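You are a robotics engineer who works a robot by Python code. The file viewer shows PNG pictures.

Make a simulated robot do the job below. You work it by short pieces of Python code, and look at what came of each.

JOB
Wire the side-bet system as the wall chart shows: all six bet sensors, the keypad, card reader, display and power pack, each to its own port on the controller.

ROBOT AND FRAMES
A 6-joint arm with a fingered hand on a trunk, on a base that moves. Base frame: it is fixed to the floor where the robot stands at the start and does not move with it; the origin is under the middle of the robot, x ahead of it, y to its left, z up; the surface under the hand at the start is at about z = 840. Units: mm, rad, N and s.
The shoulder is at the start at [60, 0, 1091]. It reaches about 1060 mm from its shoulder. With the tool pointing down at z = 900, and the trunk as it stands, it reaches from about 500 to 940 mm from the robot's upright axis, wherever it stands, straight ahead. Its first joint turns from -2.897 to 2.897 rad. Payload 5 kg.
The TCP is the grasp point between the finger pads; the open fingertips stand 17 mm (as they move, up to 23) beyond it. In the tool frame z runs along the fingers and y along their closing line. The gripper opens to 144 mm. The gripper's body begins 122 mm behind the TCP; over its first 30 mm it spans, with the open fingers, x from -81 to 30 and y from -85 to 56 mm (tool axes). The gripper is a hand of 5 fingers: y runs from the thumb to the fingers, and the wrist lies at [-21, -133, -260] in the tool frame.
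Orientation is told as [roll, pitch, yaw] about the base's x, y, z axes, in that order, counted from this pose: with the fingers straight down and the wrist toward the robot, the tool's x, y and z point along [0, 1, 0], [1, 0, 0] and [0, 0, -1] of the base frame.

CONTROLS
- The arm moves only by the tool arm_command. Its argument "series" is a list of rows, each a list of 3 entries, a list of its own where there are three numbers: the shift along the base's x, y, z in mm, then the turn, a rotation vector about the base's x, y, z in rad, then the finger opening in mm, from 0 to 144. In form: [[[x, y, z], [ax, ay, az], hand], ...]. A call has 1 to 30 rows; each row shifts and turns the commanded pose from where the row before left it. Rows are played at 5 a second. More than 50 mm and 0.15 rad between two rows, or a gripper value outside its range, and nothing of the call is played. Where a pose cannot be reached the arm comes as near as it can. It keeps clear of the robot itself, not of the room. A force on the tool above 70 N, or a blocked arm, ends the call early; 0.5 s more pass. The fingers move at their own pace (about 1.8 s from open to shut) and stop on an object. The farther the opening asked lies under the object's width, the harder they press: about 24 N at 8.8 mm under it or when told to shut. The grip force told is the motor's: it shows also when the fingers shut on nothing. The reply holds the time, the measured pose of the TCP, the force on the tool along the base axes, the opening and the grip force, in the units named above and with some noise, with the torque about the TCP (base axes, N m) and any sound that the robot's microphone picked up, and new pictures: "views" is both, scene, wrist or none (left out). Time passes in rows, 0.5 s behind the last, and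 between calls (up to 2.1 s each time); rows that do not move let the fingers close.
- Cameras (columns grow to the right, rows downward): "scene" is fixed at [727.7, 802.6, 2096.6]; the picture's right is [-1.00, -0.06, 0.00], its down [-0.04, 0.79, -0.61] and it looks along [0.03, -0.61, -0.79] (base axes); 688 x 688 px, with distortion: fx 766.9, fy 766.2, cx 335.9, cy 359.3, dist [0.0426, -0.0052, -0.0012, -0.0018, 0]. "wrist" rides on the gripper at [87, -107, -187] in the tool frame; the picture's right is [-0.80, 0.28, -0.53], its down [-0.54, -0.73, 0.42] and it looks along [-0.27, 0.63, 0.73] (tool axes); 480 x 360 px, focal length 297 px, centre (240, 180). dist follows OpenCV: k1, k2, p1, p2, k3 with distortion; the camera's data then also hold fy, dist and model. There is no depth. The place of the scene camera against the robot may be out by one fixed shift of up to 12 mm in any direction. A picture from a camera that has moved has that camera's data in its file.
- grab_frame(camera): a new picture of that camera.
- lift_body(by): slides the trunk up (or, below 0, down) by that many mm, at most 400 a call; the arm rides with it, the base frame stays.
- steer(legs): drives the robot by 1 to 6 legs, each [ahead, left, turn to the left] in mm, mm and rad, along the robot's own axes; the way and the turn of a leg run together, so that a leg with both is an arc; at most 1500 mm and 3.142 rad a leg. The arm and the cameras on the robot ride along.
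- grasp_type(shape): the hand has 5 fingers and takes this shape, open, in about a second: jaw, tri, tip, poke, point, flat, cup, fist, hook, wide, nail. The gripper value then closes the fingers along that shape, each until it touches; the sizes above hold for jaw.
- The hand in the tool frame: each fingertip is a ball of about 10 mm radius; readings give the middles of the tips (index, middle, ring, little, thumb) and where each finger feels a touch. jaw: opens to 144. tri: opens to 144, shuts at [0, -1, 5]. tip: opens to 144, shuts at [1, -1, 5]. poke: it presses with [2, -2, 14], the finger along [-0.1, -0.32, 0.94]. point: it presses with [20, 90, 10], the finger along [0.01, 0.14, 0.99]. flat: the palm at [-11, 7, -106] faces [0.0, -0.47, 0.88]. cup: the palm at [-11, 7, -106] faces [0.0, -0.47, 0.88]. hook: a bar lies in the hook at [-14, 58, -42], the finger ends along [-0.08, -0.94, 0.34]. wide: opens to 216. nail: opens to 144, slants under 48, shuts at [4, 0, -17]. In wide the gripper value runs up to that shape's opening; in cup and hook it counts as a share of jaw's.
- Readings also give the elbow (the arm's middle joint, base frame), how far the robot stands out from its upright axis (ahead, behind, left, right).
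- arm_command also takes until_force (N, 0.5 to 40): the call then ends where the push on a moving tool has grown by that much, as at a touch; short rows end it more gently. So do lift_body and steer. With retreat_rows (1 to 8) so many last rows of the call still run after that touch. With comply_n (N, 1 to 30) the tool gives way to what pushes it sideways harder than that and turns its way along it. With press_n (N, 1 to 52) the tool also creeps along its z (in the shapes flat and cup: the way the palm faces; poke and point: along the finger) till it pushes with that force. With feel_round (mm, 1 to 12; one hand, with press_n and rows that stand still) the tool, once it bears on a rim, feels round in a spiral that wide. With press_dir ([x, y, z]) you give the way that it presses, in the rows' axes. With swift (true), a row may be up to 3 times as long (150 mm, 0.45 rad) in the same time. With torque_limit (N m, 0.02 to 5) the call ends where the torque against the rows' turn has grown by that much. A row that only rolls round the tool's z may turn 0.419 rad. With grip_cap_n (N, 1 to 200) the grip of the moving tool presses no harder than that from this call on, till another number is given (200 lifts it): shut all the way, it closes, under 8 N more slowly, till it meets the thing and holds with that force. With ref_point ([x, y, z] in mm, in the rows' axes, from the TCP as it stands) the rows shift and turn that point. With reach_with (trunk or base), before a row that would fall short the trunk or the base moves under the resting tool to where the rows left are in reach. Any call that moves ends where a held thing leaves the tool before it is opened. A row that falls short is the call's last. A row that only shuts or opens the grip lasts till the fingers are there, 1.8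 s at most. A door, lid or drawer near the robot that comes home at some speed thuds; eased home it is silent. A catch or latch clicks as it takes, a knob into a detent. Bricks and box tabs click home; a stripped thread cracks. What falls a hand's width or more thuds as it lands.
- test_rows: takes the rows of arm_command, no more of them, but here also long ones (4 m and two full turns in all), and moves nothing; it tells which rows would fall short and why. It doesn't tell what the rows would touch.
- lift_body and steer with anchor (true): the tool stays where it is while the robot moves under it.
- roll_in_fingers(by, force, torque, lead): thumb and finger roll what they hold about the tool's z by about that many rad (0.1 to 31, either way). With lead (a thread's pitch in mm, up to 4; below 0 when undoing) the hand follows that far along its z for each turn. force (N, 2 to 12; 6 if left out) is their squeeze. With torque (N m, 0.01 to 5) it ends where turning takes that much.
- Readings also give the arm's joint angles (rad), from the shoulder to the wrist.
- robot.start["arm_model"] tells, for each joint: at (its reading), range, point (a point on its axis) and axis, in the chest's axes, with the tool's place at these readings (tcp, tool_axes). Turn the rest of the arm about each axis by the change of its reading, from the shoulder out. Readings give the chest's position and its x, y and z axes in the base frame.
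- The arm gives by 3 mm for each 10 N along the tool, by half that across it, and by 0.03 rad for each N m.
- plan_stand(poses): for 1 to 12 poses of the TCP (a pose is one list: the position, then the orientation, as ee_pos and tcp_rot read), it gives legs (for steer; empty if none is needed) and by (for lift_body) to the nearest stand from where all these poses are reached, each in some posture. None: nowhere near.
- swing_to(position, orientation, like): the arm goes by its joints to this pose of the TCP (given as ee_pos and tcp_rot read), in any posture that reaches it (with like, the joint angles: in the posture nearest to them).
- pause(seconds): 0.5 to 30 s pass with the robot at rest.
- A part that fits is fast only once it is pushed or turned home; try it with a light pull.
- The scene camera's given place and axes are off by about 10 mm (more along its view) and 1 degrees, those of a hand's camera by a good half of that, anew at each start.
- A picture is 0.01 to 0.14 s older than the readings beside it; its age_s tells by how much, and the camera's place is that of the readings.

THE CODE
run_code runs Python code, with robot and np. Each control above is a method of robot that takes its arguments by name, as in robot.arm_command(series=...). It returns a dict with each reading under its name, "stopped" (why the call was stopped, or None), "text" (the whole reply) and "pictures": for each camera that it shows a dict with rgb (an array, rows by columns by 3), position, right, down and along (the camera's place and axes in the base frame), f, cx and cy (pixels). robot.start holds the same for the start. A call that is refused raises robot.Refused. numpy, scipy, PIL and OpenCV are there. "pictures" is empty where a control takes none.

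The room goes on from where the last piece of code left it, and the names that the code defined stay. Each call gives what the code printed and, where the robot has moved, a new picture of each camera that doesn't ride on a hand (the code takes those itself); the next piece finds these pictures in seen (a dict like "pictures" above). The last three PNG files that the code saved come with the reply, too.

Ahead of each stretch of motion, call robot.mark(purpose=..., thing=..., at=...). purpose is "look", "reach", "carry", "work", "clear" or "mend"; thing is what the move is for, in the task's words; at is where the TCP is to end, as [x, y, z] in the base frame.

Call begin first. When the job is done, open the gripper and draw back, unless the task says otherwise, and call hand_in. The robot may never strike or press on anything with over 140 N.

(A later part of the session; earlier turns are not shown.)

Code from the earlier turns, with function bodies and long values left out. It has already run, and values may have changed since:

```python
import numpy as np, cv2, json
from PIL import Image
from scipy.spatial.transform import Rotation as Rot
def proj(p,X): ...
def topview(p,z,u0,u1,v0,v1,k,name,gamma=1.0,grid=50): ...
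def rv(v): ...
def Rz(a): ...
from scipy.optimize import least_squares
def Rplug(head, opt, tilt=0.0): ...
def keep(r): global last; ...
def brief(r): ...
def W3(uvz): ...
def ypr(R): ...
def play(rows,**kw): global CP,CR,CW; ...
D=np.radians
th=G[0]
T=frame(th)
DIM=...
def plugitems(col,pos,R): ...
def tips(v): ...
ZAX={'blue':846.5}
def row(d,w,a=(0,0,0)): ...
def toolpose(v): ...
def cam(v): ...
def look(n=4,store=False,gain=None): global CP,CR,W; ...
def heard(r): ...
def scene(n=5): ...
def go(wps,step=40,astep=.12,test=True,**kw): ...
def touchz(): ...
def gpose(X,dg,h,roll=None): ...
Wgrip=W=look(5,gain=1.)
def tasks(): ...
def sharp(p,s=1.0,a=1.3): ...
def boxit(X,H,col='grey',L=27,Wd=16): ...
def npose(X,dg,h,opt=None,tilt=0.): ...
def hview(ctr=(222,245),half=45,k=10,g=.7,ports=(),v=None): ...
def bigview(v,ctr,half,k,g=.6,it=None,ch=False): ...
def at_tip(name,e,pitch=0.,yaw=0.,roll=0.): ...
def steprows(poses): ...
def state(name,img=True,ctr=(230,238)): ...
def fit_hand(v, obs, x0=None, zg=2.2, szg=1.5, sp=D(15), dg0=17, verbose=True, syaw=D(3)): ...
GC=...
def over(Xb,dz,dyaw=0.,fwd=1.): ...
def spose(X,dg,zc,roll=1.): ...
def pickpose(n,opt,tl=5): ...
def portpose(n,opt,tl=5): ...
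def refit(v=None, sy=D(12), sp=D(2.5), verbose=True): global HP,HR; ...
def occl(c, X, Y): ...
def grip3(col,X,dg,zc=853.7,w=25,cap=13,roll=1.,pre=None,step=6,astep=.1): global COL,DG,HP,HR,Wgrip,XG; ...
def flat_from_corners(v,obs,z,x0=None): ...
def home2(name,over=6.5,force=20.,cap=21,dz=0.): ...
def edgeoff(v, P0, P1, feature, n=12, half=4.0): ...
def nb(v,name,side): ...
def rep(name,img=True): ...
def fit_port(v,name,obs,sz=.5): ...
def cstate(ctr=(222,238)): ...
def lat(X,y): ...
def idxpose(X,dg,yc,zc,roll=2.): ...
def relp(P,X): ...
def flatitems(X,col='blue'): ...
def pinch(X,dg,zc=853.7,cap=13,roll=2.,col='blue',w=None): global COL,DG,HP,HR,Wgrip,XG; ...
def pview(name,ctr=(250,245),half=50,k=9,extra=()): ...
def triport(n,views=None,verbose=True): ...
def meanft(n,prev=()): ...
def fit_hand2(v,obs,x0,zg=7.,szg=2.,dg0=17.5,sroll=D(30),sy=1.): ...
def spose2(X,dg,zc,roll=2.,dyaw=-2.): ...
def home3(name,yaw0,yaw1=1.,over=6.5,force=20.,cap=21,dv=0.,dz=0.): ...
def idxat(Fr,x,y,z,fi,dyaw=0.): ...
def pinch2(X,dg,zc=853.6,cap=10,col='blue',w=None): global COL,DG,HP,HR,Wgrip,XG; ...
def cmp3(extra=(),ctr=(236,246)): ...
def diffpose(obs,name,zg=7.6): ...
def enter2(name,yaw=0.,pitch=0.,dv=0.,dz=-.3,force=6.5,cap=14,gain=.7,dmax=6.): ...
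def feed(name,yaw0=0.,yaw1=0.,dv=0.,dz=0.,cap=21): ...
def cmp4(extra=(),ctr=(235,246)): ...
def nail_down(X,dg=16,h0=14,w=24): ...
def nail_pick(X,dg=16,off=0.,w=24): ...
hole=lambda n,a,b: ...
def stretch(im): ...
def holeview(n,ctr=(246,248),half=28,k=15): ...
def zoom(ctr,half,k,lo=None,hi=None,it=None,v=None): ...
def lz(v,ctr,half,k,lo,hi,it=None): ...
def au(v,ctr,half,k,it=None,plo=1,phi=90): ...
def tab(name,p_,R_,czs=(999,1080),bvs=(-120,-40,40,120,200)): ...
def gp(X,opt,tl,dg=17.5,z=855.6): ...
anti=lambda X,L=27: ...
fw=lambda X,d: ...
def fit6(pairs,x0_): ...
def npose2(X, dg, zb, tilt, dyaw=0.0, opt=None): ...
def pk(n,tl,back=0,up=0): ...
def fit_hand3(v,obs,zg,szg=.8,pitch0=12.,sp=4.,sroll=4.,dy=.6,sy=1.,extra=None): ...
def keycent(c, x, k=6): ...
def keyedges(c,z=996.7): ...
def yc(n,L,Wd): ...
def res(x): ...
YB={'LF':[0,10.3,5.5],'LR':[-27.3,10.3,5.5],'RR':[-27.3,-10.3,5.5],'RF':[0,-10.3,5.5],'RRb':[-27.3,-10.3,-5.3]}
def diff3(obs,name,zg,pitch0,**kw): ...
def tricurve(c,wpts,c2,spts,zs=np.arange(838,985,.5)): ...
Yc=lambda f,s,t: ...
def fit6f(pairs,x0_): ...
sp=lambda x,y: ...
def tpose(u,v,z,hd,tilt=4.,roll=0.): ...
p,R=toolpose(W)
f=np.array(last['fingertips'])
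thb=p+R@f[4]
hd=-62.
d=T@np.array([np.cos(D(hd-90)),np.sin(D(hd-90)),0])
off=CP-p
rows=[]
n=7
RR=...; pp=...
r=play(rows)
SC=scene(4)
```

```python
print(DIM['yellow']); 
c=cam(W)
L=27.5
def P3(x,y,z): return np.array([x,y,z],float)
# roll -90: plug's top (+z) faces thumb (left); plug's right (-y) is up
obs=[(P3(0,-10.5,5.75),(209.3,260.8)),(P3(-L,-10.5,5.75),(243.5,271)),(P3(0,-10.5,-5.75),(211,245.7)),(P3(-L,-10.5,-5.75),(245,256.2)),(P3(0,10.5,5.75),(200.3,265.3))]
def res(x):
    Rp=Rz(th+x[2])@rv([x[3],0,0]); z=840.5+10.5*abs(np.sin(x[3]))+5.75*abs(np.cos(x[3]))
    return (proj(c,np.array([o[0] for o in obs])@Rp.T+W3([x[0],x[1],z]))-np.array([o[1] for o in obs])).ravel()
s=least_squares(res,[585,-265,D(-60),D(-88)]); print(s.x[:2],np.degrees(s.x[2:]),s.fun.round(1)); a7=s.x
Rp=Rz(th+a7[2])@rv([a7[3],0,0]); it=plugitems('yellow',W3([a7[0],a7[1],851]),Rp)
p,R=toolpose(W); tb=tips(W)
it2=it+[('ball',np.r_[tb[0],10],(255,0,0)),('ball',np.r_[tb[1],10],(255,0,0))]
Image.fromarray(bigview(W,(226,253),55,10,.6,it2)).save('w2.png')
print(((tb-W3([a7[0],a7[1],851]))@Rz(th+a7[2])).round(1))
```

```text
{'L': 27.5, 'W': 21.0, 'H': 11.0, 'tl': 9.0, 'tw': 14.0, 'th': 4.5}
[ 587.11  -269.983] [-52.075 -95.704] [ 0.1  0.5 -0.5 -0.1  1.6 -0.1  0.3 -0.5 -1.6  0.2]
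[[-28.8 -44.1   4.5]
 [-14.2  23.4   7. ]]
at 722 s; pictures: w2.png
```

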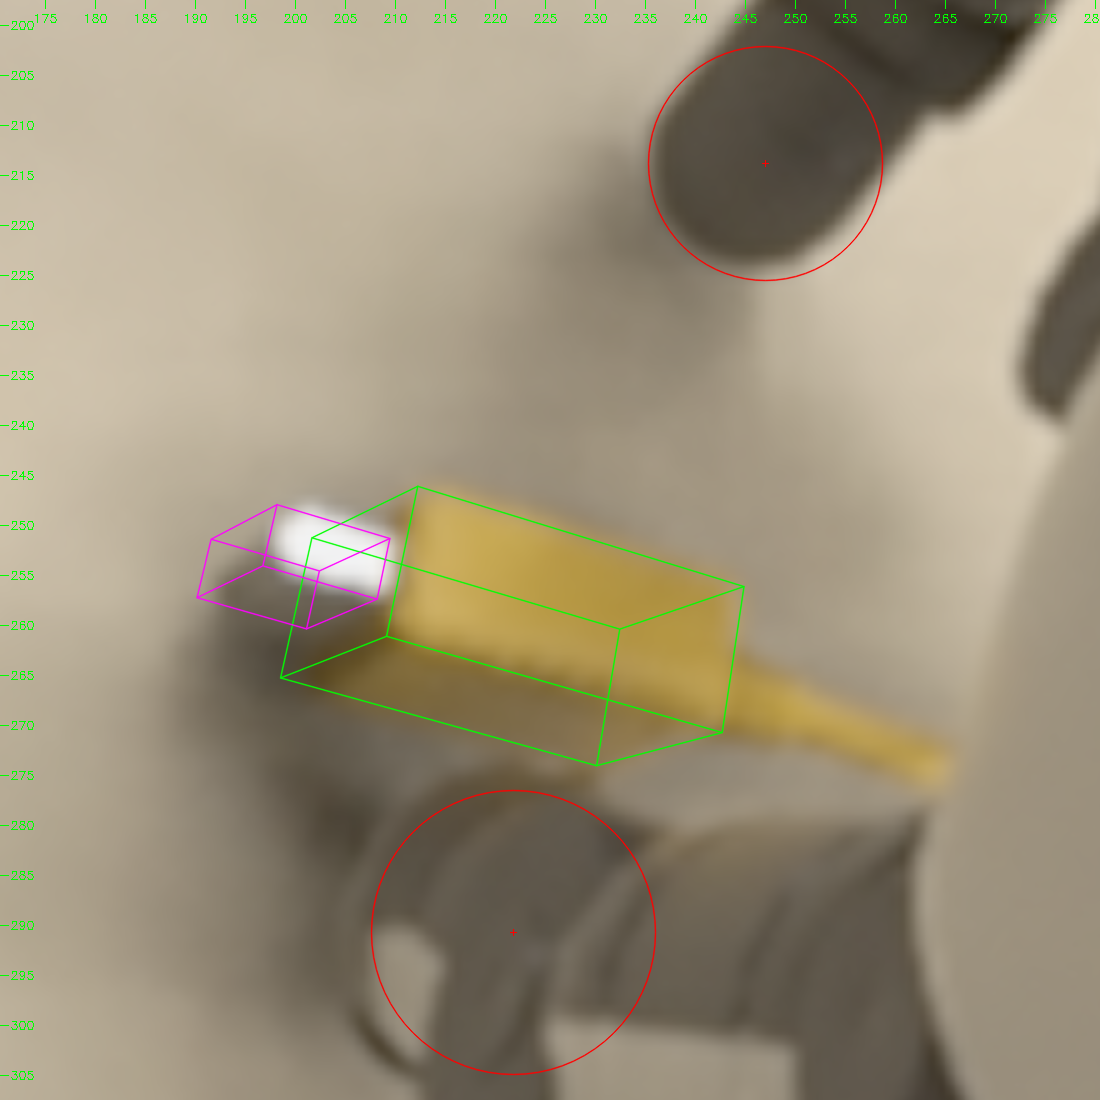

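```python
Rh=Rz(th+a7[2]); yv=(Rh[:,1]@T)
robot.mark(purpose='mend',thing='display lead plug (yellow), to be rolled flat',at=(CP+T@(-47*yv+np.array([0,0,13]))).tolist())
rows=[row(-2*yv+np.array([0,0,7]),48),row(-7*yv+np.array([0,0,8]),48),row(-10*yv+np.array([0,0,3]),48),row(-6*yv+np.array([0,0,0]),48)]
r=play(rows); brief(r); look(3)
tb=tips(W); print(((tb-W3([a7[0],a7[1],851]))@Rh).round(1),touchz())
Image.fromarray(bigview(W,(226,253),55,10,.6,it+[('ball',np.r_[tb[1],10],(255,0,0))])).save('w2.png')
```

```text
t 723.0 uvz [ 546.2 -275.8  880.5] rot [0.069, 0.002, -3.045] F(uvz) [-0.  -0.5 -0.1] w 48.2 g 0.0 stop None
[[-27.5 -68.7  23.7]
 [-12.9  -1.2  26.1]] []
at 723 s; pictures: scene, w2.png
```

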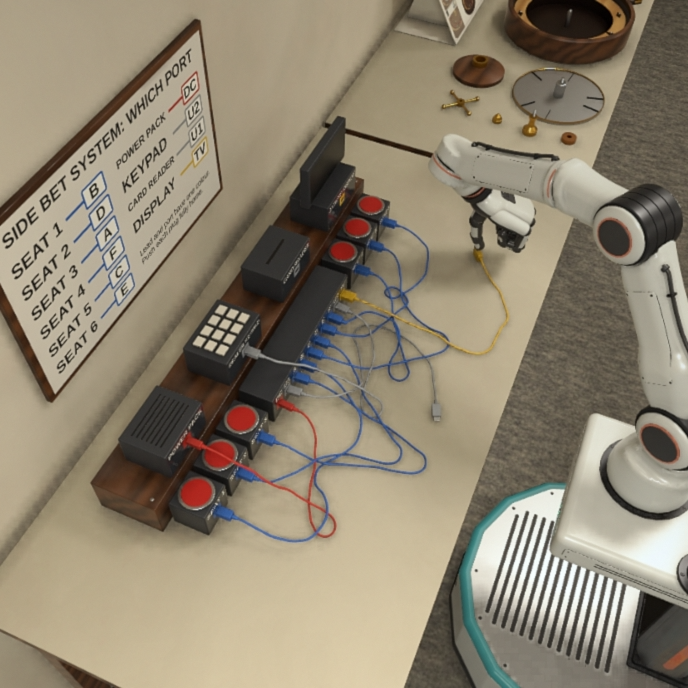

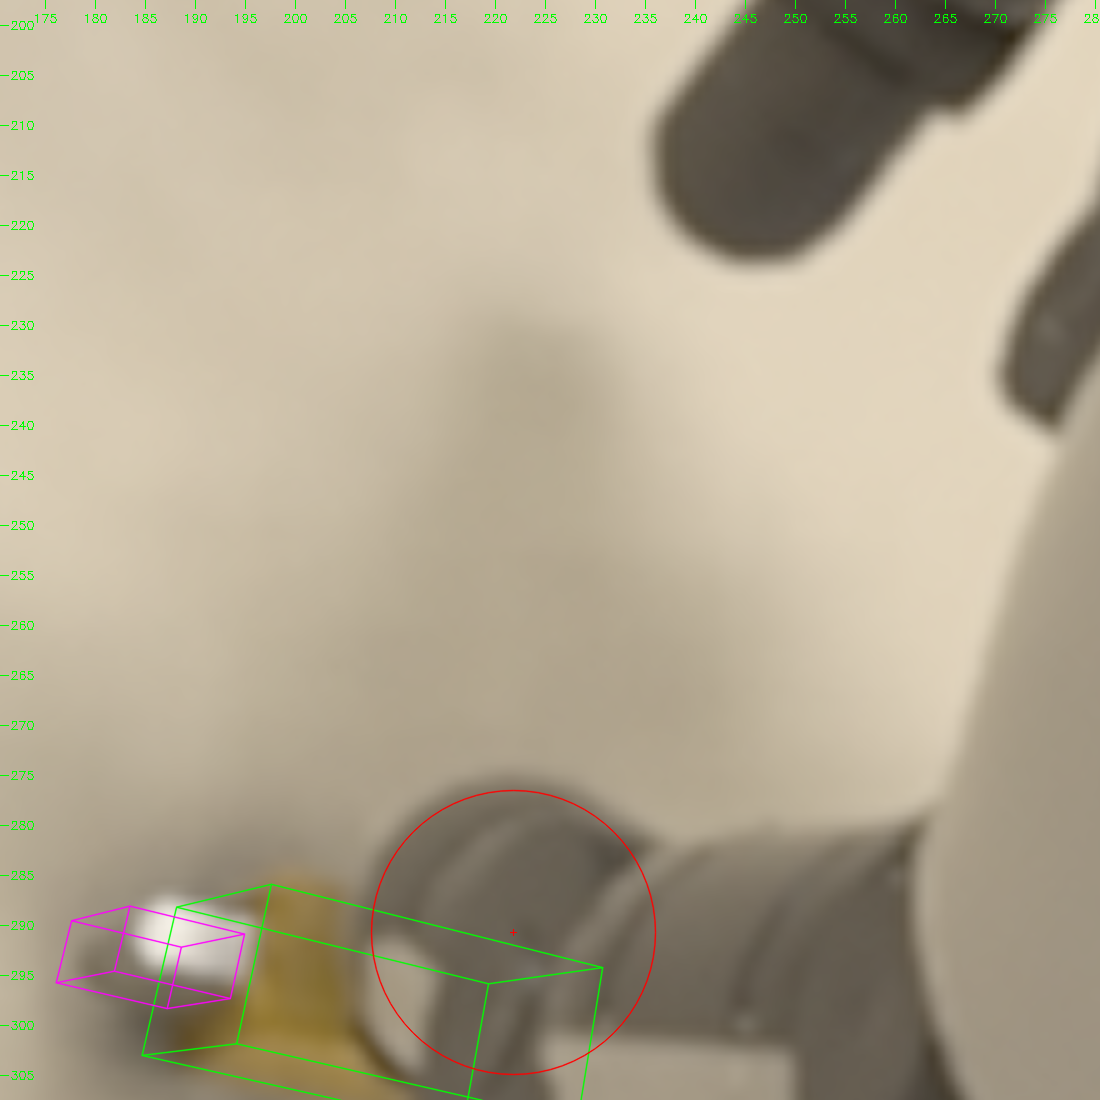

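```python
r=play([row([0,0,-2],48)]*2+[row([0,0,-1.2],48)]*3,until_force=1.5); brief(r); look(3)
tb=tips(W); print(((tb-W3([a7[0],a7[1],851]))@Rh).round(1),touchz(),[((W3(t)-W3([a7[0],a7[1],851]))@Rh).round(1) for t in touchz()])
Image.fromarray(bigview(W,(216,283),45,10,.6,it+[('ball',np.r_[tb[1],10],(255,0,0))])).save('w2.png')
```

```text
t 724.2 uvz [ 545.  -274.7  879.2] rot [0.069, 0.004, -3.045] F(uvz) [-0.4  0.3  1.6] w 45.6 g 0.0 stop stopped in row 4: the force on the tool changed by as much as was asked; the commanded pose now lies on the row's line, as far along as the tool got
[[-28.6 -69.3  21.4]
 [-13.1  -1.9  22.9]] [array([ 579.4, -256.5,  861.6])] [array([-15.4,   2.2,  10.6])]
at 724 s; pictures: scene, w2.png
```

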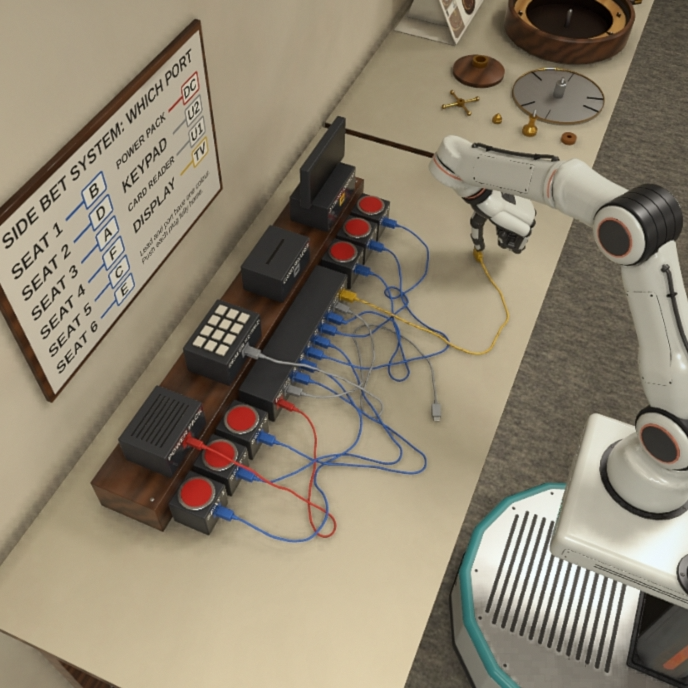

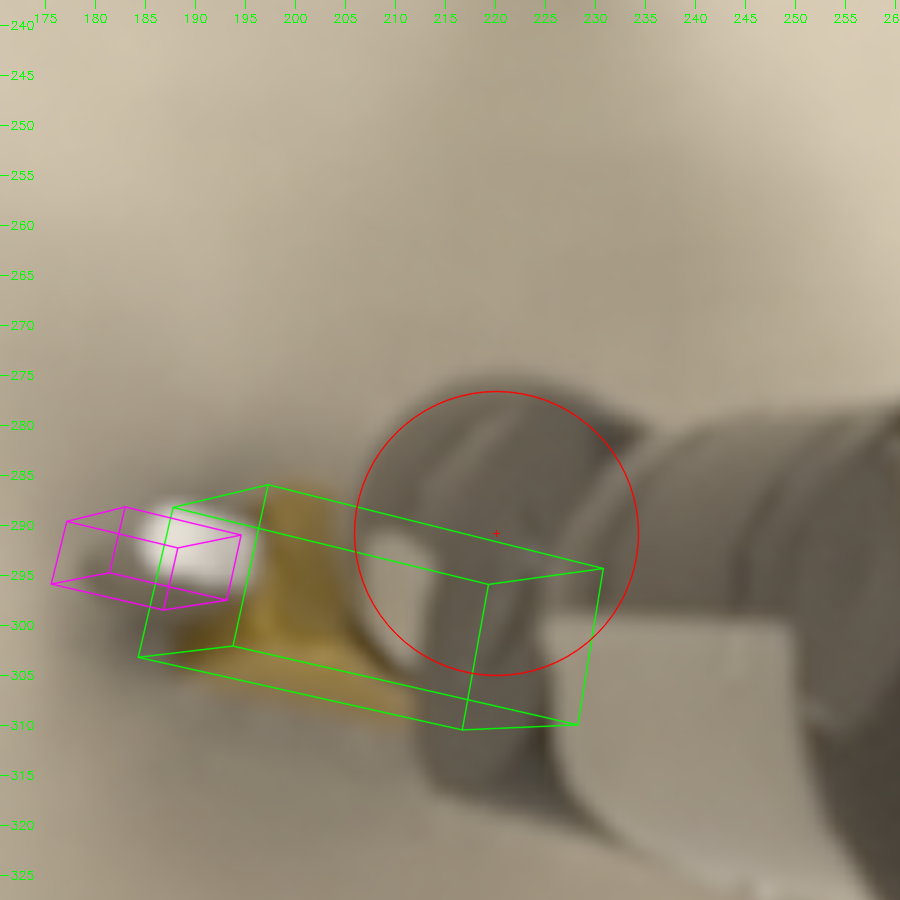

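```python
dz=[.4,.3,0,-.3,-.8,-1.2,-1.5]
r=play([row(-3*yv+np.array([0,0,z]),48) for z in dz],until_force=5.); brief(r); look(4); print(heard(r))
tb=tips(W); print(((tb-W3([a7[0],a7[1],851]))@Rh).round(1),touchz(),[((W3(t)-W3([a7[0],a7[1],851]))@Rh).round(1) for t in touchz()])
Image.fromarray(bigview(W,(216,293),50,10,.6)).save('w2.png')
SC=scene(4)
topview(SC,846,500,660,-350,-150,5,'top.png');
```

```text
t 726.1 uvz [ 527.3 -287.2  875.3] rot [0.069, 0.002, -3.045] F(uvz) [ 0.   0.4 -0.6] w 46.2 g 0.1 stop None
[]
[[-29.6 -90.5  17.5]
 [-14.2 -23.1  18.9]] [] []
at 726 s; pictures: scene, w2.png, top.png
```

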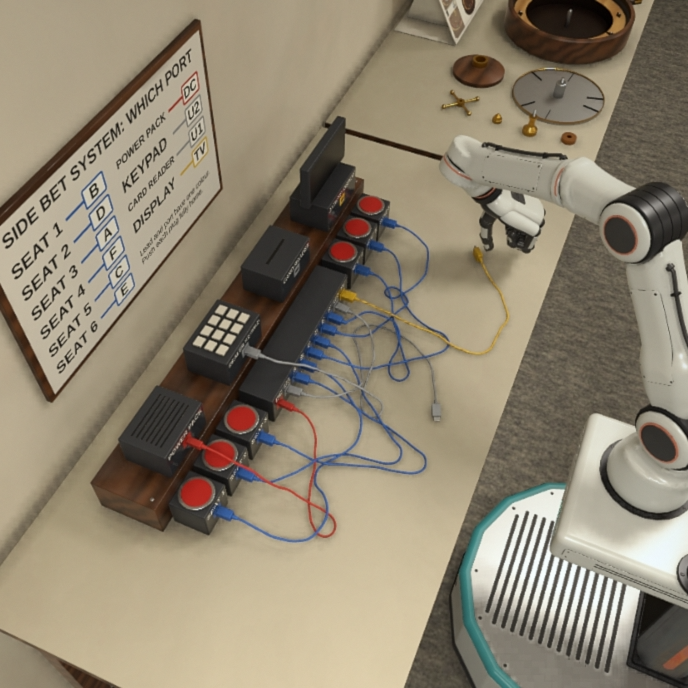

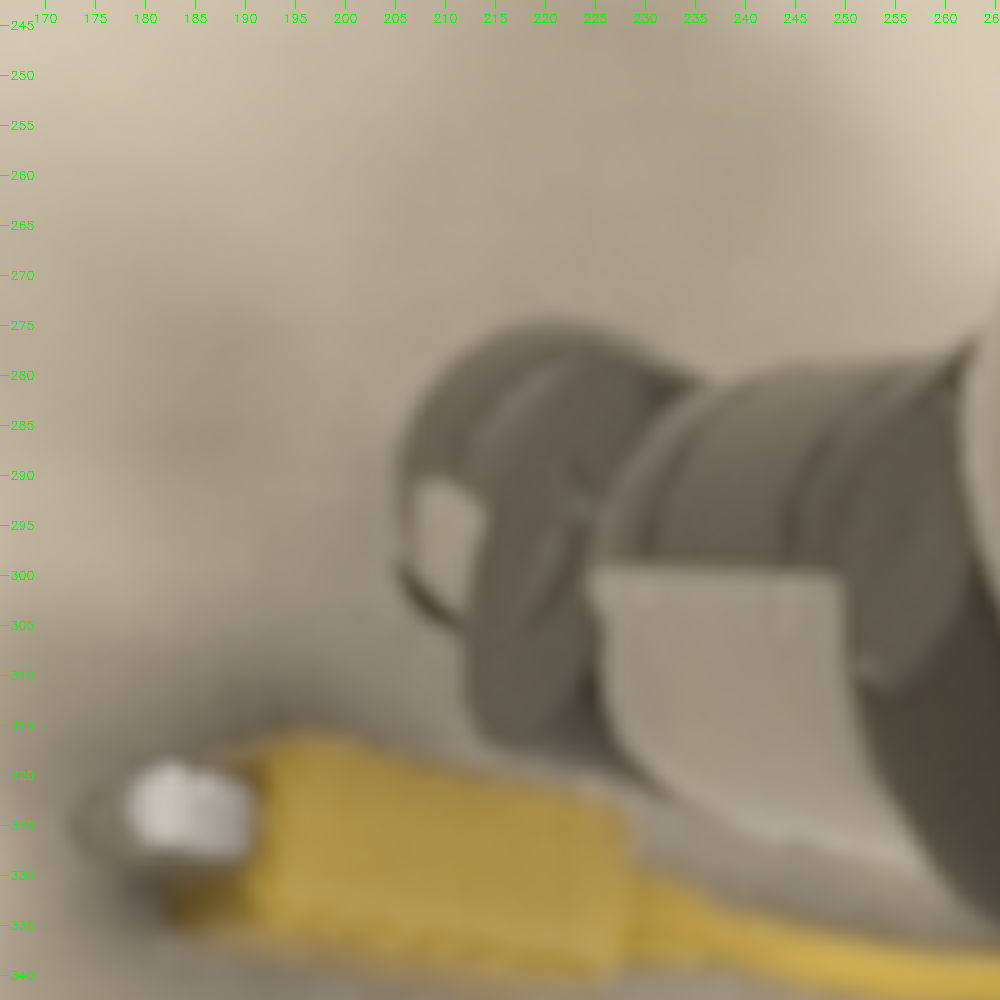

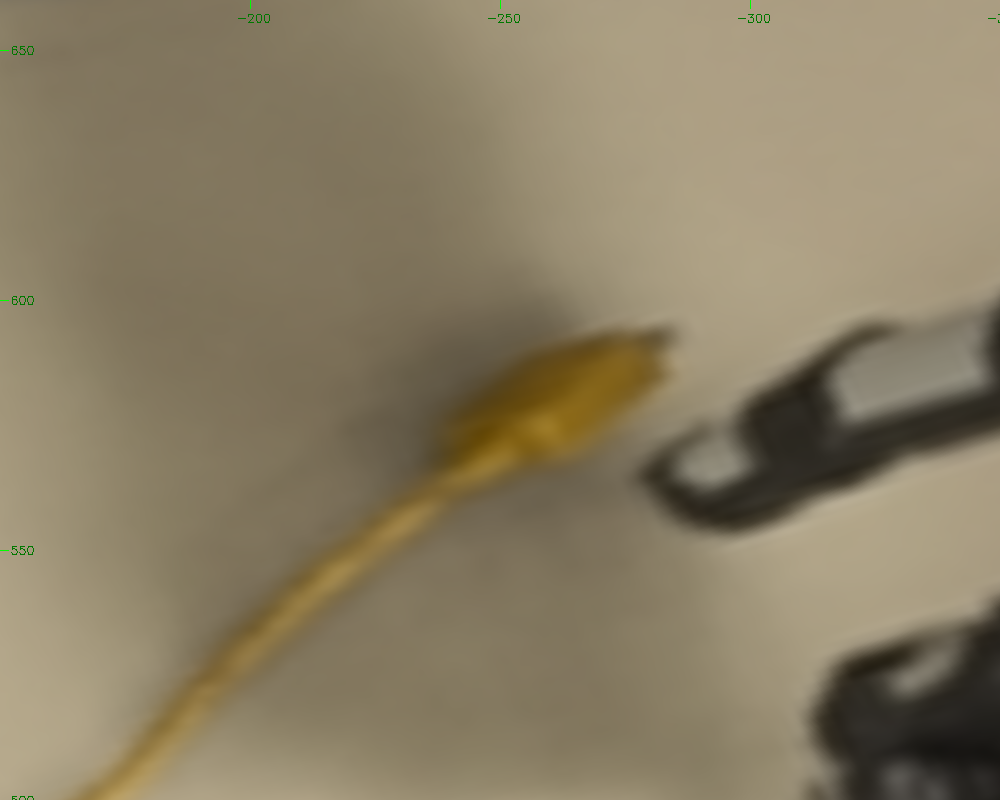

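```python
up=np.array([0,0,1.])
rows=[row(3*yv+8*up,48),row(17*yv+2*up,48),row(17*yv-2*up,48),row(6*yv-9*up,48),row(-1*yv-6*up,48)]
r=play(rows); look(3)
tb=tips(W); print(((tb-W3([a7[0],a7[1],851]))@Rh).round(1),touchz())
Image.fromarray(bigview(W,(226,260),50,10,.6,it+[('ball',np.r_[tb[1],10],(255,0,0))])).save('w2.png')
```

```text
[[-30.  -48.8  10.7]
 [-14.5  18.7  12. ]] []
at 727 s; pictures: scene, w2.png
```

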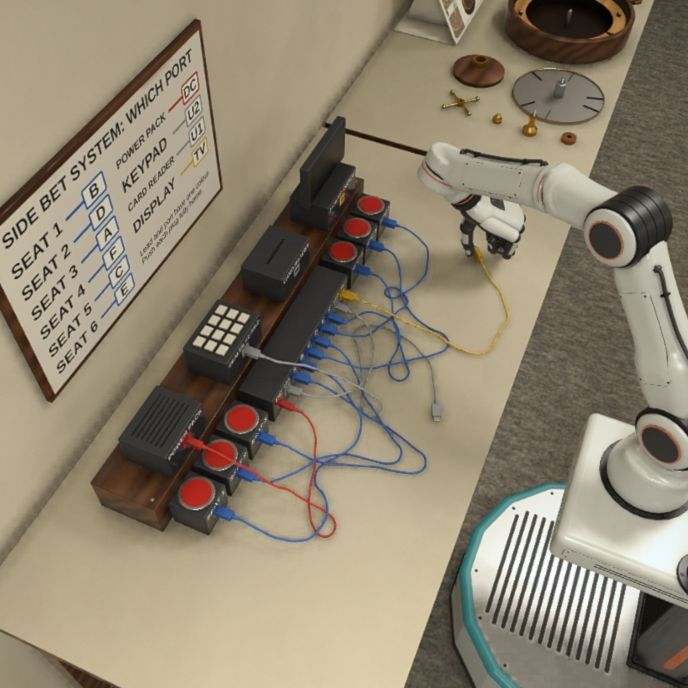

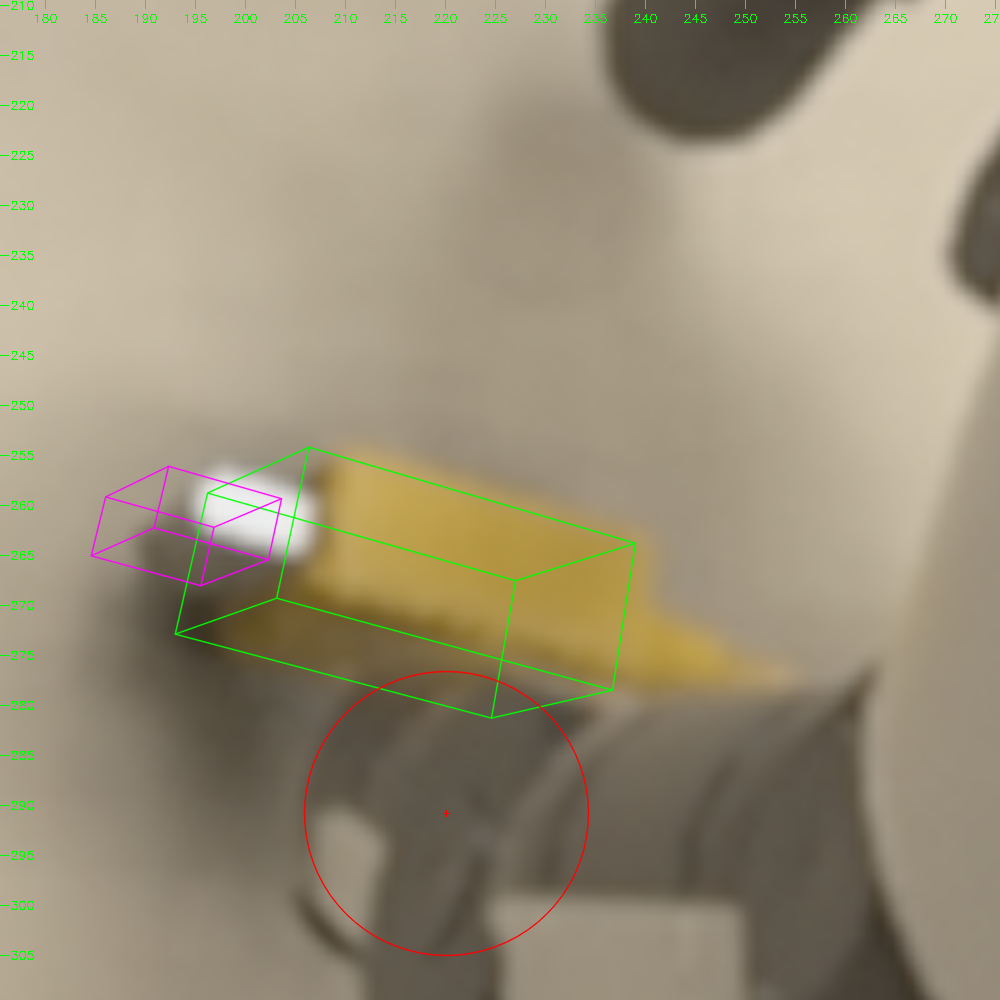

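```python
dz=[0,1.2,1.,.5,0,0,-.5]
r=play([row(-3.2*yv+z*up,48) for z in dz],until_force=4.); brief(r); look(4); print(heard(r))
tb=tips(W); print(((tb-W3([a7[0],a7[1],851]))@Rh).round(1),touchz(),[((W3(t)-W3([a7[0],a7[1],851]))@Rh).round(1) for t in touchz()])
Image.fromarray(bigview(W,(216,273),50,10,.6)).save('w2.png')
SC=scene(4)
topview(SC,846,500,660,-350,-150,5,'top.png');
```

```text
t 729.2 uvz [ 543.6 -276.9  870.2] rot [0.069, 0.002, -3.045] F(uvz) [-0.1 -0.9 -0.6] w 46.2 g 0.1 stop None
[]
[[-27.7 -71.5  13.6]
 [-12.3  -4.   15. ]] [] []
at 729 s; pictures: scene, w2.png, top.png
```

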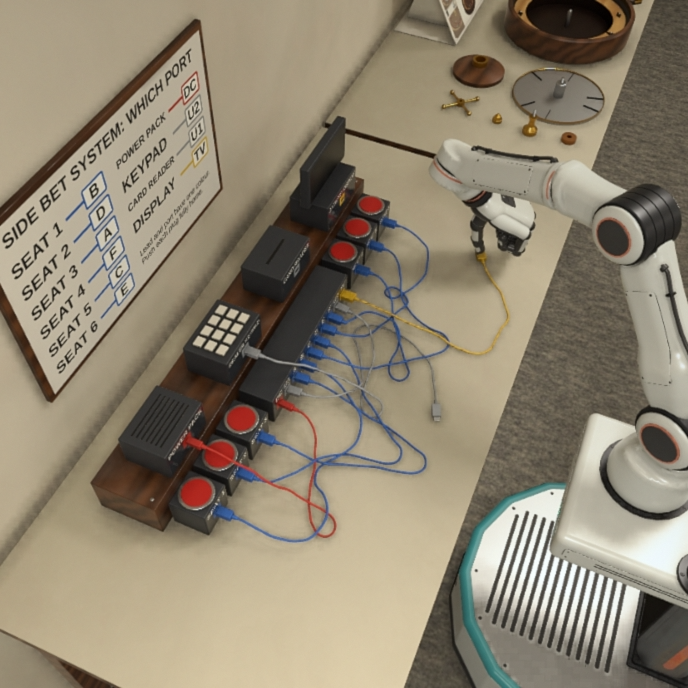

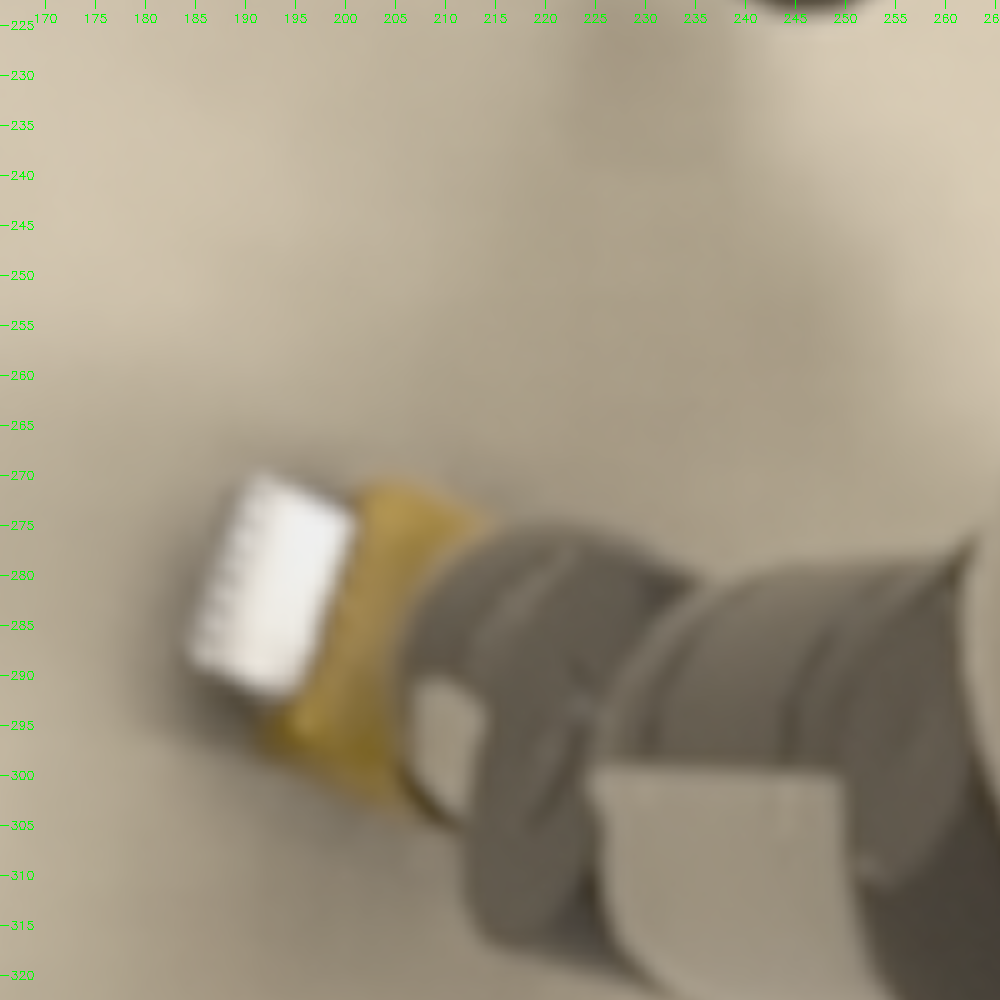

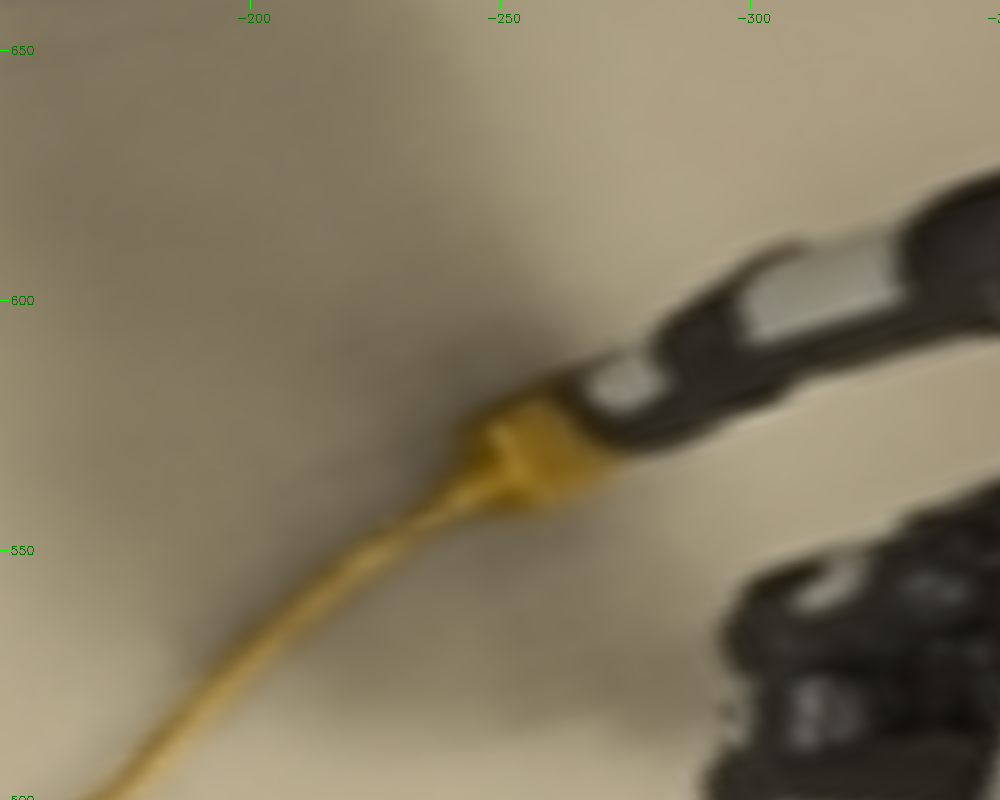

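```python
print(GC, YB, ZAX)
obs=[([9,-7,2.25],(191,269.5)),([9,7,2.25],(184,288)),([0,7,2.25],(194.5,292.5)),([0,10.3,5.6],(194.5,297)),([0,-10.3,5.6],(202.5,269.8)),([0,10.3,-5.6],(190.5,297.5))]
X,rs=flat_from_corners(W,obs,846.3,[580,-275,D(-55)]); print(X[:2],np.degrees(X[2]),rs.round(1))
p,R=npose2(X,17,893,10,0,'A'); print(p@T)
robot.mark(purpose='reach',thing='display lead plug (yellow)',at=npose2(X,17,851,10,0,'A')[0].tolist())
r=go([(CP+T@np.array([2,1,12]),CR,48),(p+np.array([0,0,12]),R,60)],step=14,astep=.08)
look(4); 
Image.fromarray(bigview(W,(216,255),50,10,.6,flatitems(X,'yellow'))).save('w2.png')
```

```text
{'FF': [0.0, -7.7, 3.9], 'NF': [0.0, 7.7, 3.9], 'FR': [-27.0, -7.7, 3.9], 'NR': [-27.0, 7.7, 3.9], 'NFb': [0.0, 7.7, -3.9], 'tF': [9.8, -5.8, 2.1], 'tN': [9.8, 5.8, 2.1], 'tNb': [9.8, 5.8, -2.1]} {'LF': [0, 10.3, 5.5], 'LR': [-27.3, 10.3, 5.5], 'RR': [-27.3, -10.3, 5.5], 'RF': [0, -10.3, 5.5], 'RRb': [-27.3, -10.3, -5.3]} {'blue': 846.5, 'red': 846.7, 'grey': 844.0, 'yellow': 846.5}
[ 578.463 -275.282] -59.954815986217085 [-0.9  0.2 -0.2 -0.   0.3 -0.   0.6 -0.7  1.2 -0.7 -1.   1.2]
[ 569.061 -260.624  875.668]
t 730.5 uvz [ 567.6 -262.2  884.1] rot [0.172, -0.001, -2.975] F(uvz) [ 0.5 -0.1 -0.5] w 55.9 g 0.2 stop None
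at 730 s; pictures: scene, w2.png
```

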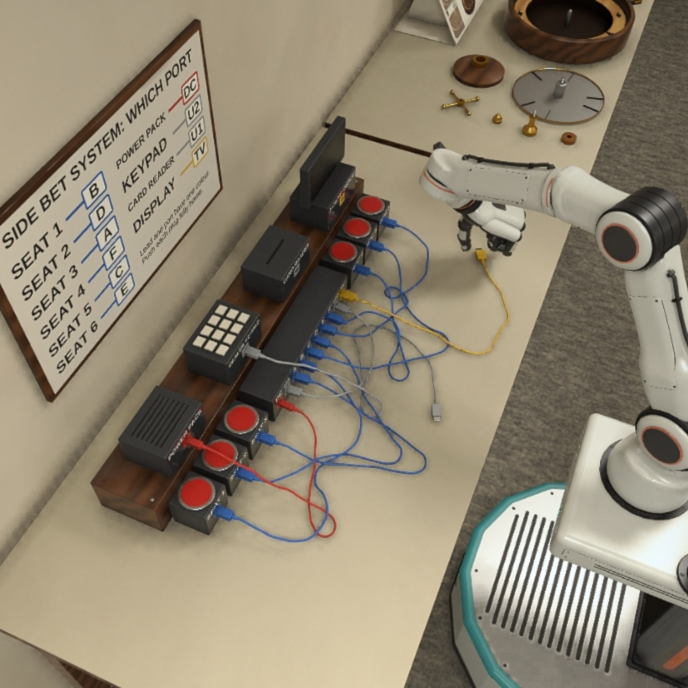

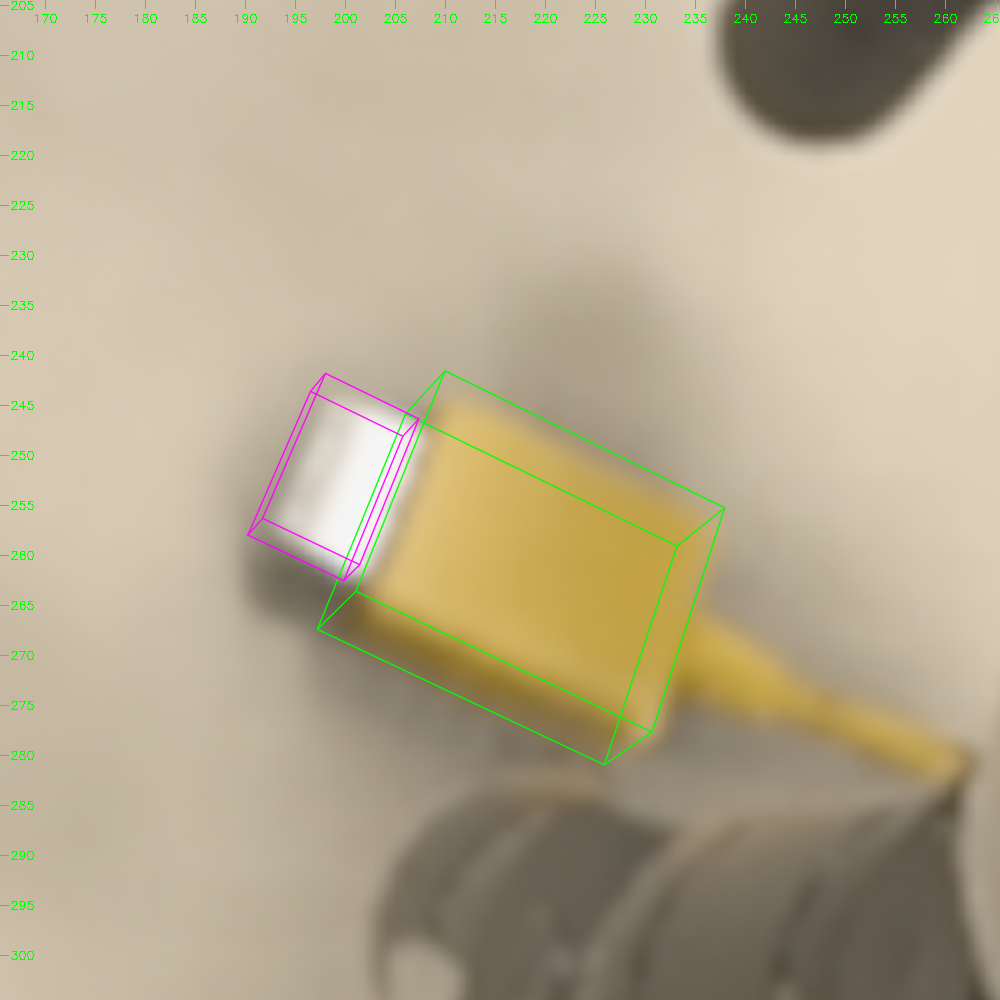

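```python
obs=[(YB['RF'],(210,244)),(YB['RR'],(237.7,256.7)),(YB['LR'],(231,279)),(YB['LF'],(202.3,266)),([9,-7,2.25],(197.7,243.5)),([9,7,2.25],(191.3,258.8))]
X,rs=flat_from_corners(W,obs,846.3,X); print(X[:2],np.degrees(X[2]),rs.round(1)); Xy=X.copy()
keep(robot.grasp_type(shape='nail')); CW=144.; brief(last)
look(2,gain=1.)
p,R=npose2(X,17,868,10,0,'A'); print(p@T,CP@T)
n=8; rows=[]
for i in range(n):
    s0=max(0,(i-2)/(n-2)); s1=max(0,(i-1)/(n-2))
    s0,s1=min(1,s0),min(1,s1)
    rows.append([((p-CP)*(s1-s0)).tolist(),(Rot.from_matrix(R@CR.T).as_rotvec()*(s1-s0)).tolist(),max(32.,144-(i+1)*22)])
print(np.sum([r_[0] for r_ in rows],0),p-CP,[r_[2] for r_ in rows])
```

```text
[ 579.441 -273.826] -58.6642554249515 [-0.2 -0.3  0.1  0.   0.2  0.  -0.8 -0.3  0.1  0.5  0.6  0. ]
t 731.4 uvz [ 567.7 -262.2  884.1] rot [0.17, 0.001, -2.975] F(uvz) [ 0.8  0.7 -0.1] w 131.4 g 0.1 stop None
[ 569.71  -259.383  850.668] [ 568.633 -261.89   884.461]
[  1.882   1.975 -33.793] [  1.882   1.975 -33.793] [122, 100, 78, 56, 34, 32.0, 32.0, 32.0]
at 732 s; pictures: scene
```

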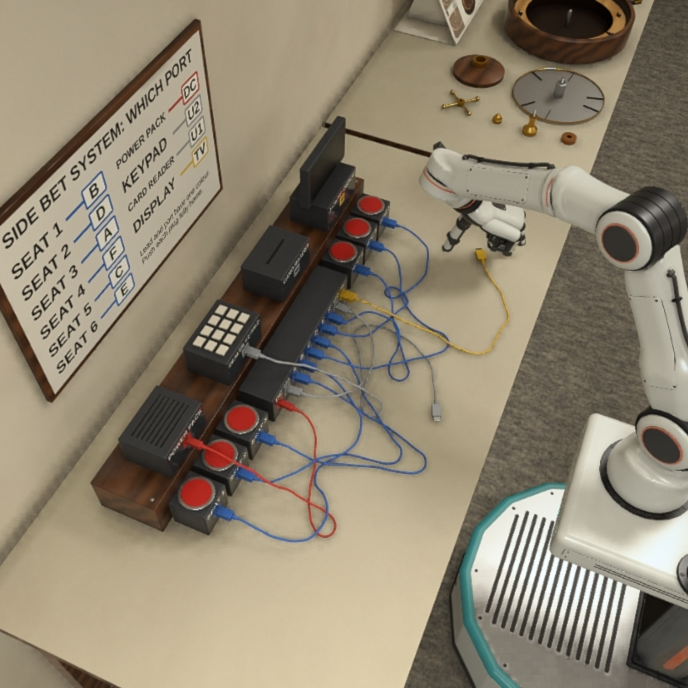

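```python
dd=p-CP; aa=Rot.from_matrix(R@CR.T).as_rotvec()
fr=[0,.04,.05,.06,.07,.08,.1,.15,.2,.15,.1]
rows=[[(dd*s).tolist(),(aa*s).tolist(),32.] for s in fr]
r=play(rows); brief(r); look(4)
Rh=Rz(th+X[2]); tb=tips(W); print(((tb-W3([X[0],X[1],846.3]))@Rh).round(1),tb@T,touchz(),last['fingertips'][0::4])
Image.fromarray(bigview(W,(222,258),50,10,.6,flatitems(X,'yellow')+[('ball',np.r_[b,10],(255,0,0)) for b in tb])).save('w2.png')
```

```text
t 738.1 uvz [ 568.1 -258.6  852.3] rot [0.175, -0.003, -2.95] F(uvz) [ 0.6 -0.6 -0.3] w 31.3 g 0.0 stop None
[[-17.4 -27.4  22.3]
 [-18.   26.6  24.6]] [[ 547.034 -273.198  868.649]
 [ 592.758 -244.641  870.853]] [] [[3.0, 26.2, -15.9], [2.8, -27.7, -18.3]]
at 738 s; pictures: scene, w2.png
```

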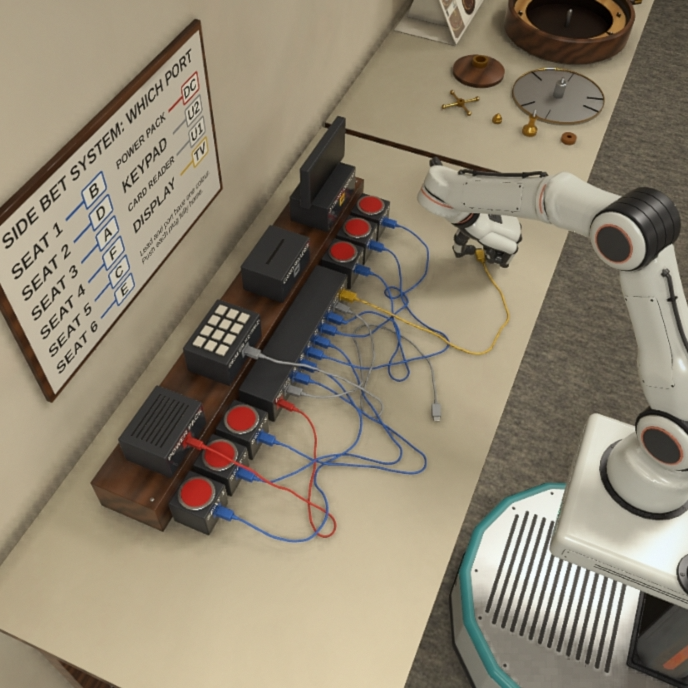

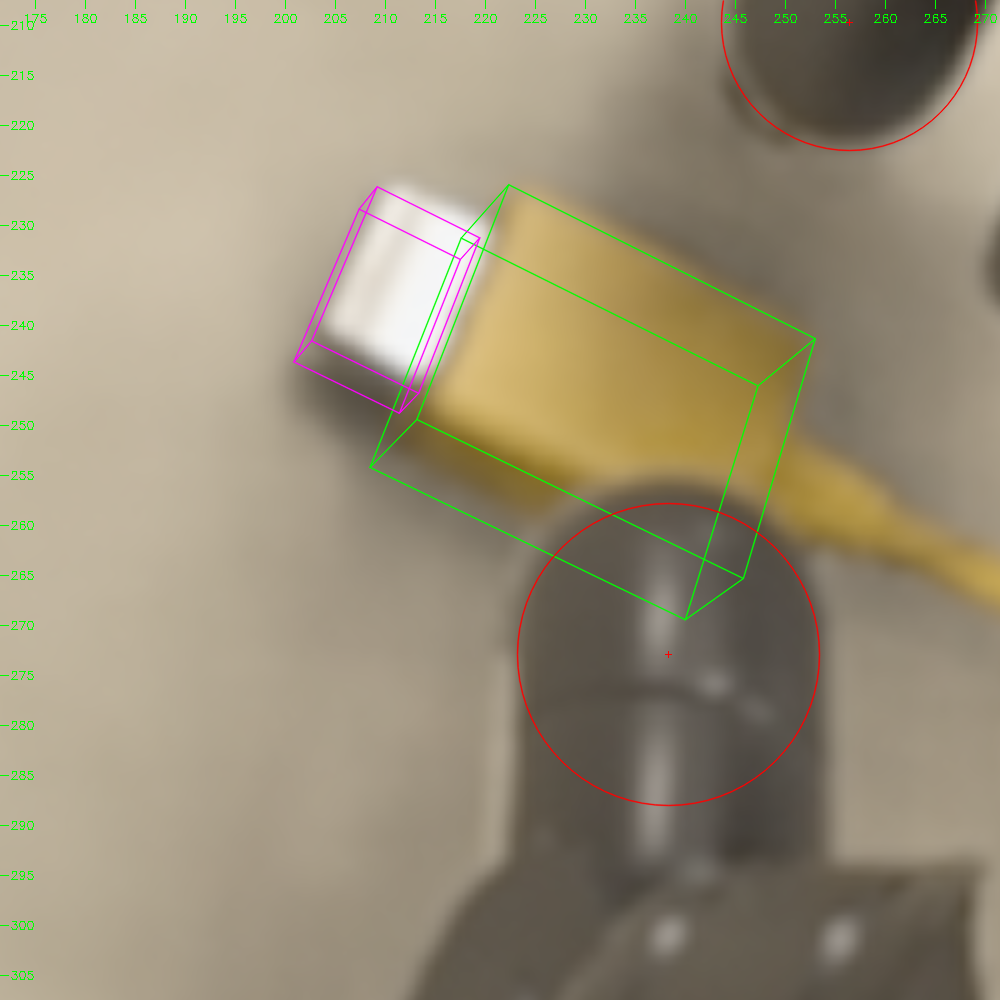

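```python
r=play([row([0,0,-6],32),row([0,0,-6],32),row([0,0,-3],32)],until_force=4.); brief(r)
r=play([row([0,0,-1],32),row([0,0,0],32),row([0,0,0],32)],press_n=3.); brief(r)
look(3); tb=tips(W); print(((tb-W3([X[0],X[1],846.3]))@Rh).round(1),touchz()); Wpre=W
r=play([row([0,0,0],0)],grip_cap_n=5,press_n=3.); brief(r)
look(4); tb=tips(W); print(((tb-W3([X[0],X[1],846.3]))@Rh).round(1),touchz(),last['fingertips'][0::4]); Wgrip=W
Image.fromarray(np.hstack([bigview(Wpre,(235,243),40,11,.6,flatitems(X,'yellow')),bigview(W,(235,243),40,11,.6,flatitems(X,'yellow'))])).save('w2.png')
```

```text
t 739.1 uvz [ 568.9 -258.1  838.2] rot [0.175, -0.003, -2.95] F(uvz) [-0.2  0.5 -0.5] w 31.3 g 0.1 stop None
t 740.1 uvz [ 570.6 -259.3  832.2] rot [0.175, -0.003, -2.95] F(uvz) [0.1 0.3 0. ] w 31.5 g 0.0 stop None
[[-17.  -26.4   2.8]
 [-17.6  27.5   5. ]] [array([ 584.1, -246.6,  839.4])]
t 741.0 uvz [ 570.9 -259.2  832.4] rot [0.177, -0.003, -2.95] F(uvz) [0.1 0.1 2.5] w 18.8 g 4.6 stop None
[[-16.1 -18.    2.5]
 [-16.6  22.    5.3]] [array([ 560.2, -264. ,  842.8]), array([ 580.9, -250.5,  845. ])] [[3.8, 18.0, -15.3], [3.8, -22.0, -18.2]]
at 741 s; pictures: scene, w2.png
```

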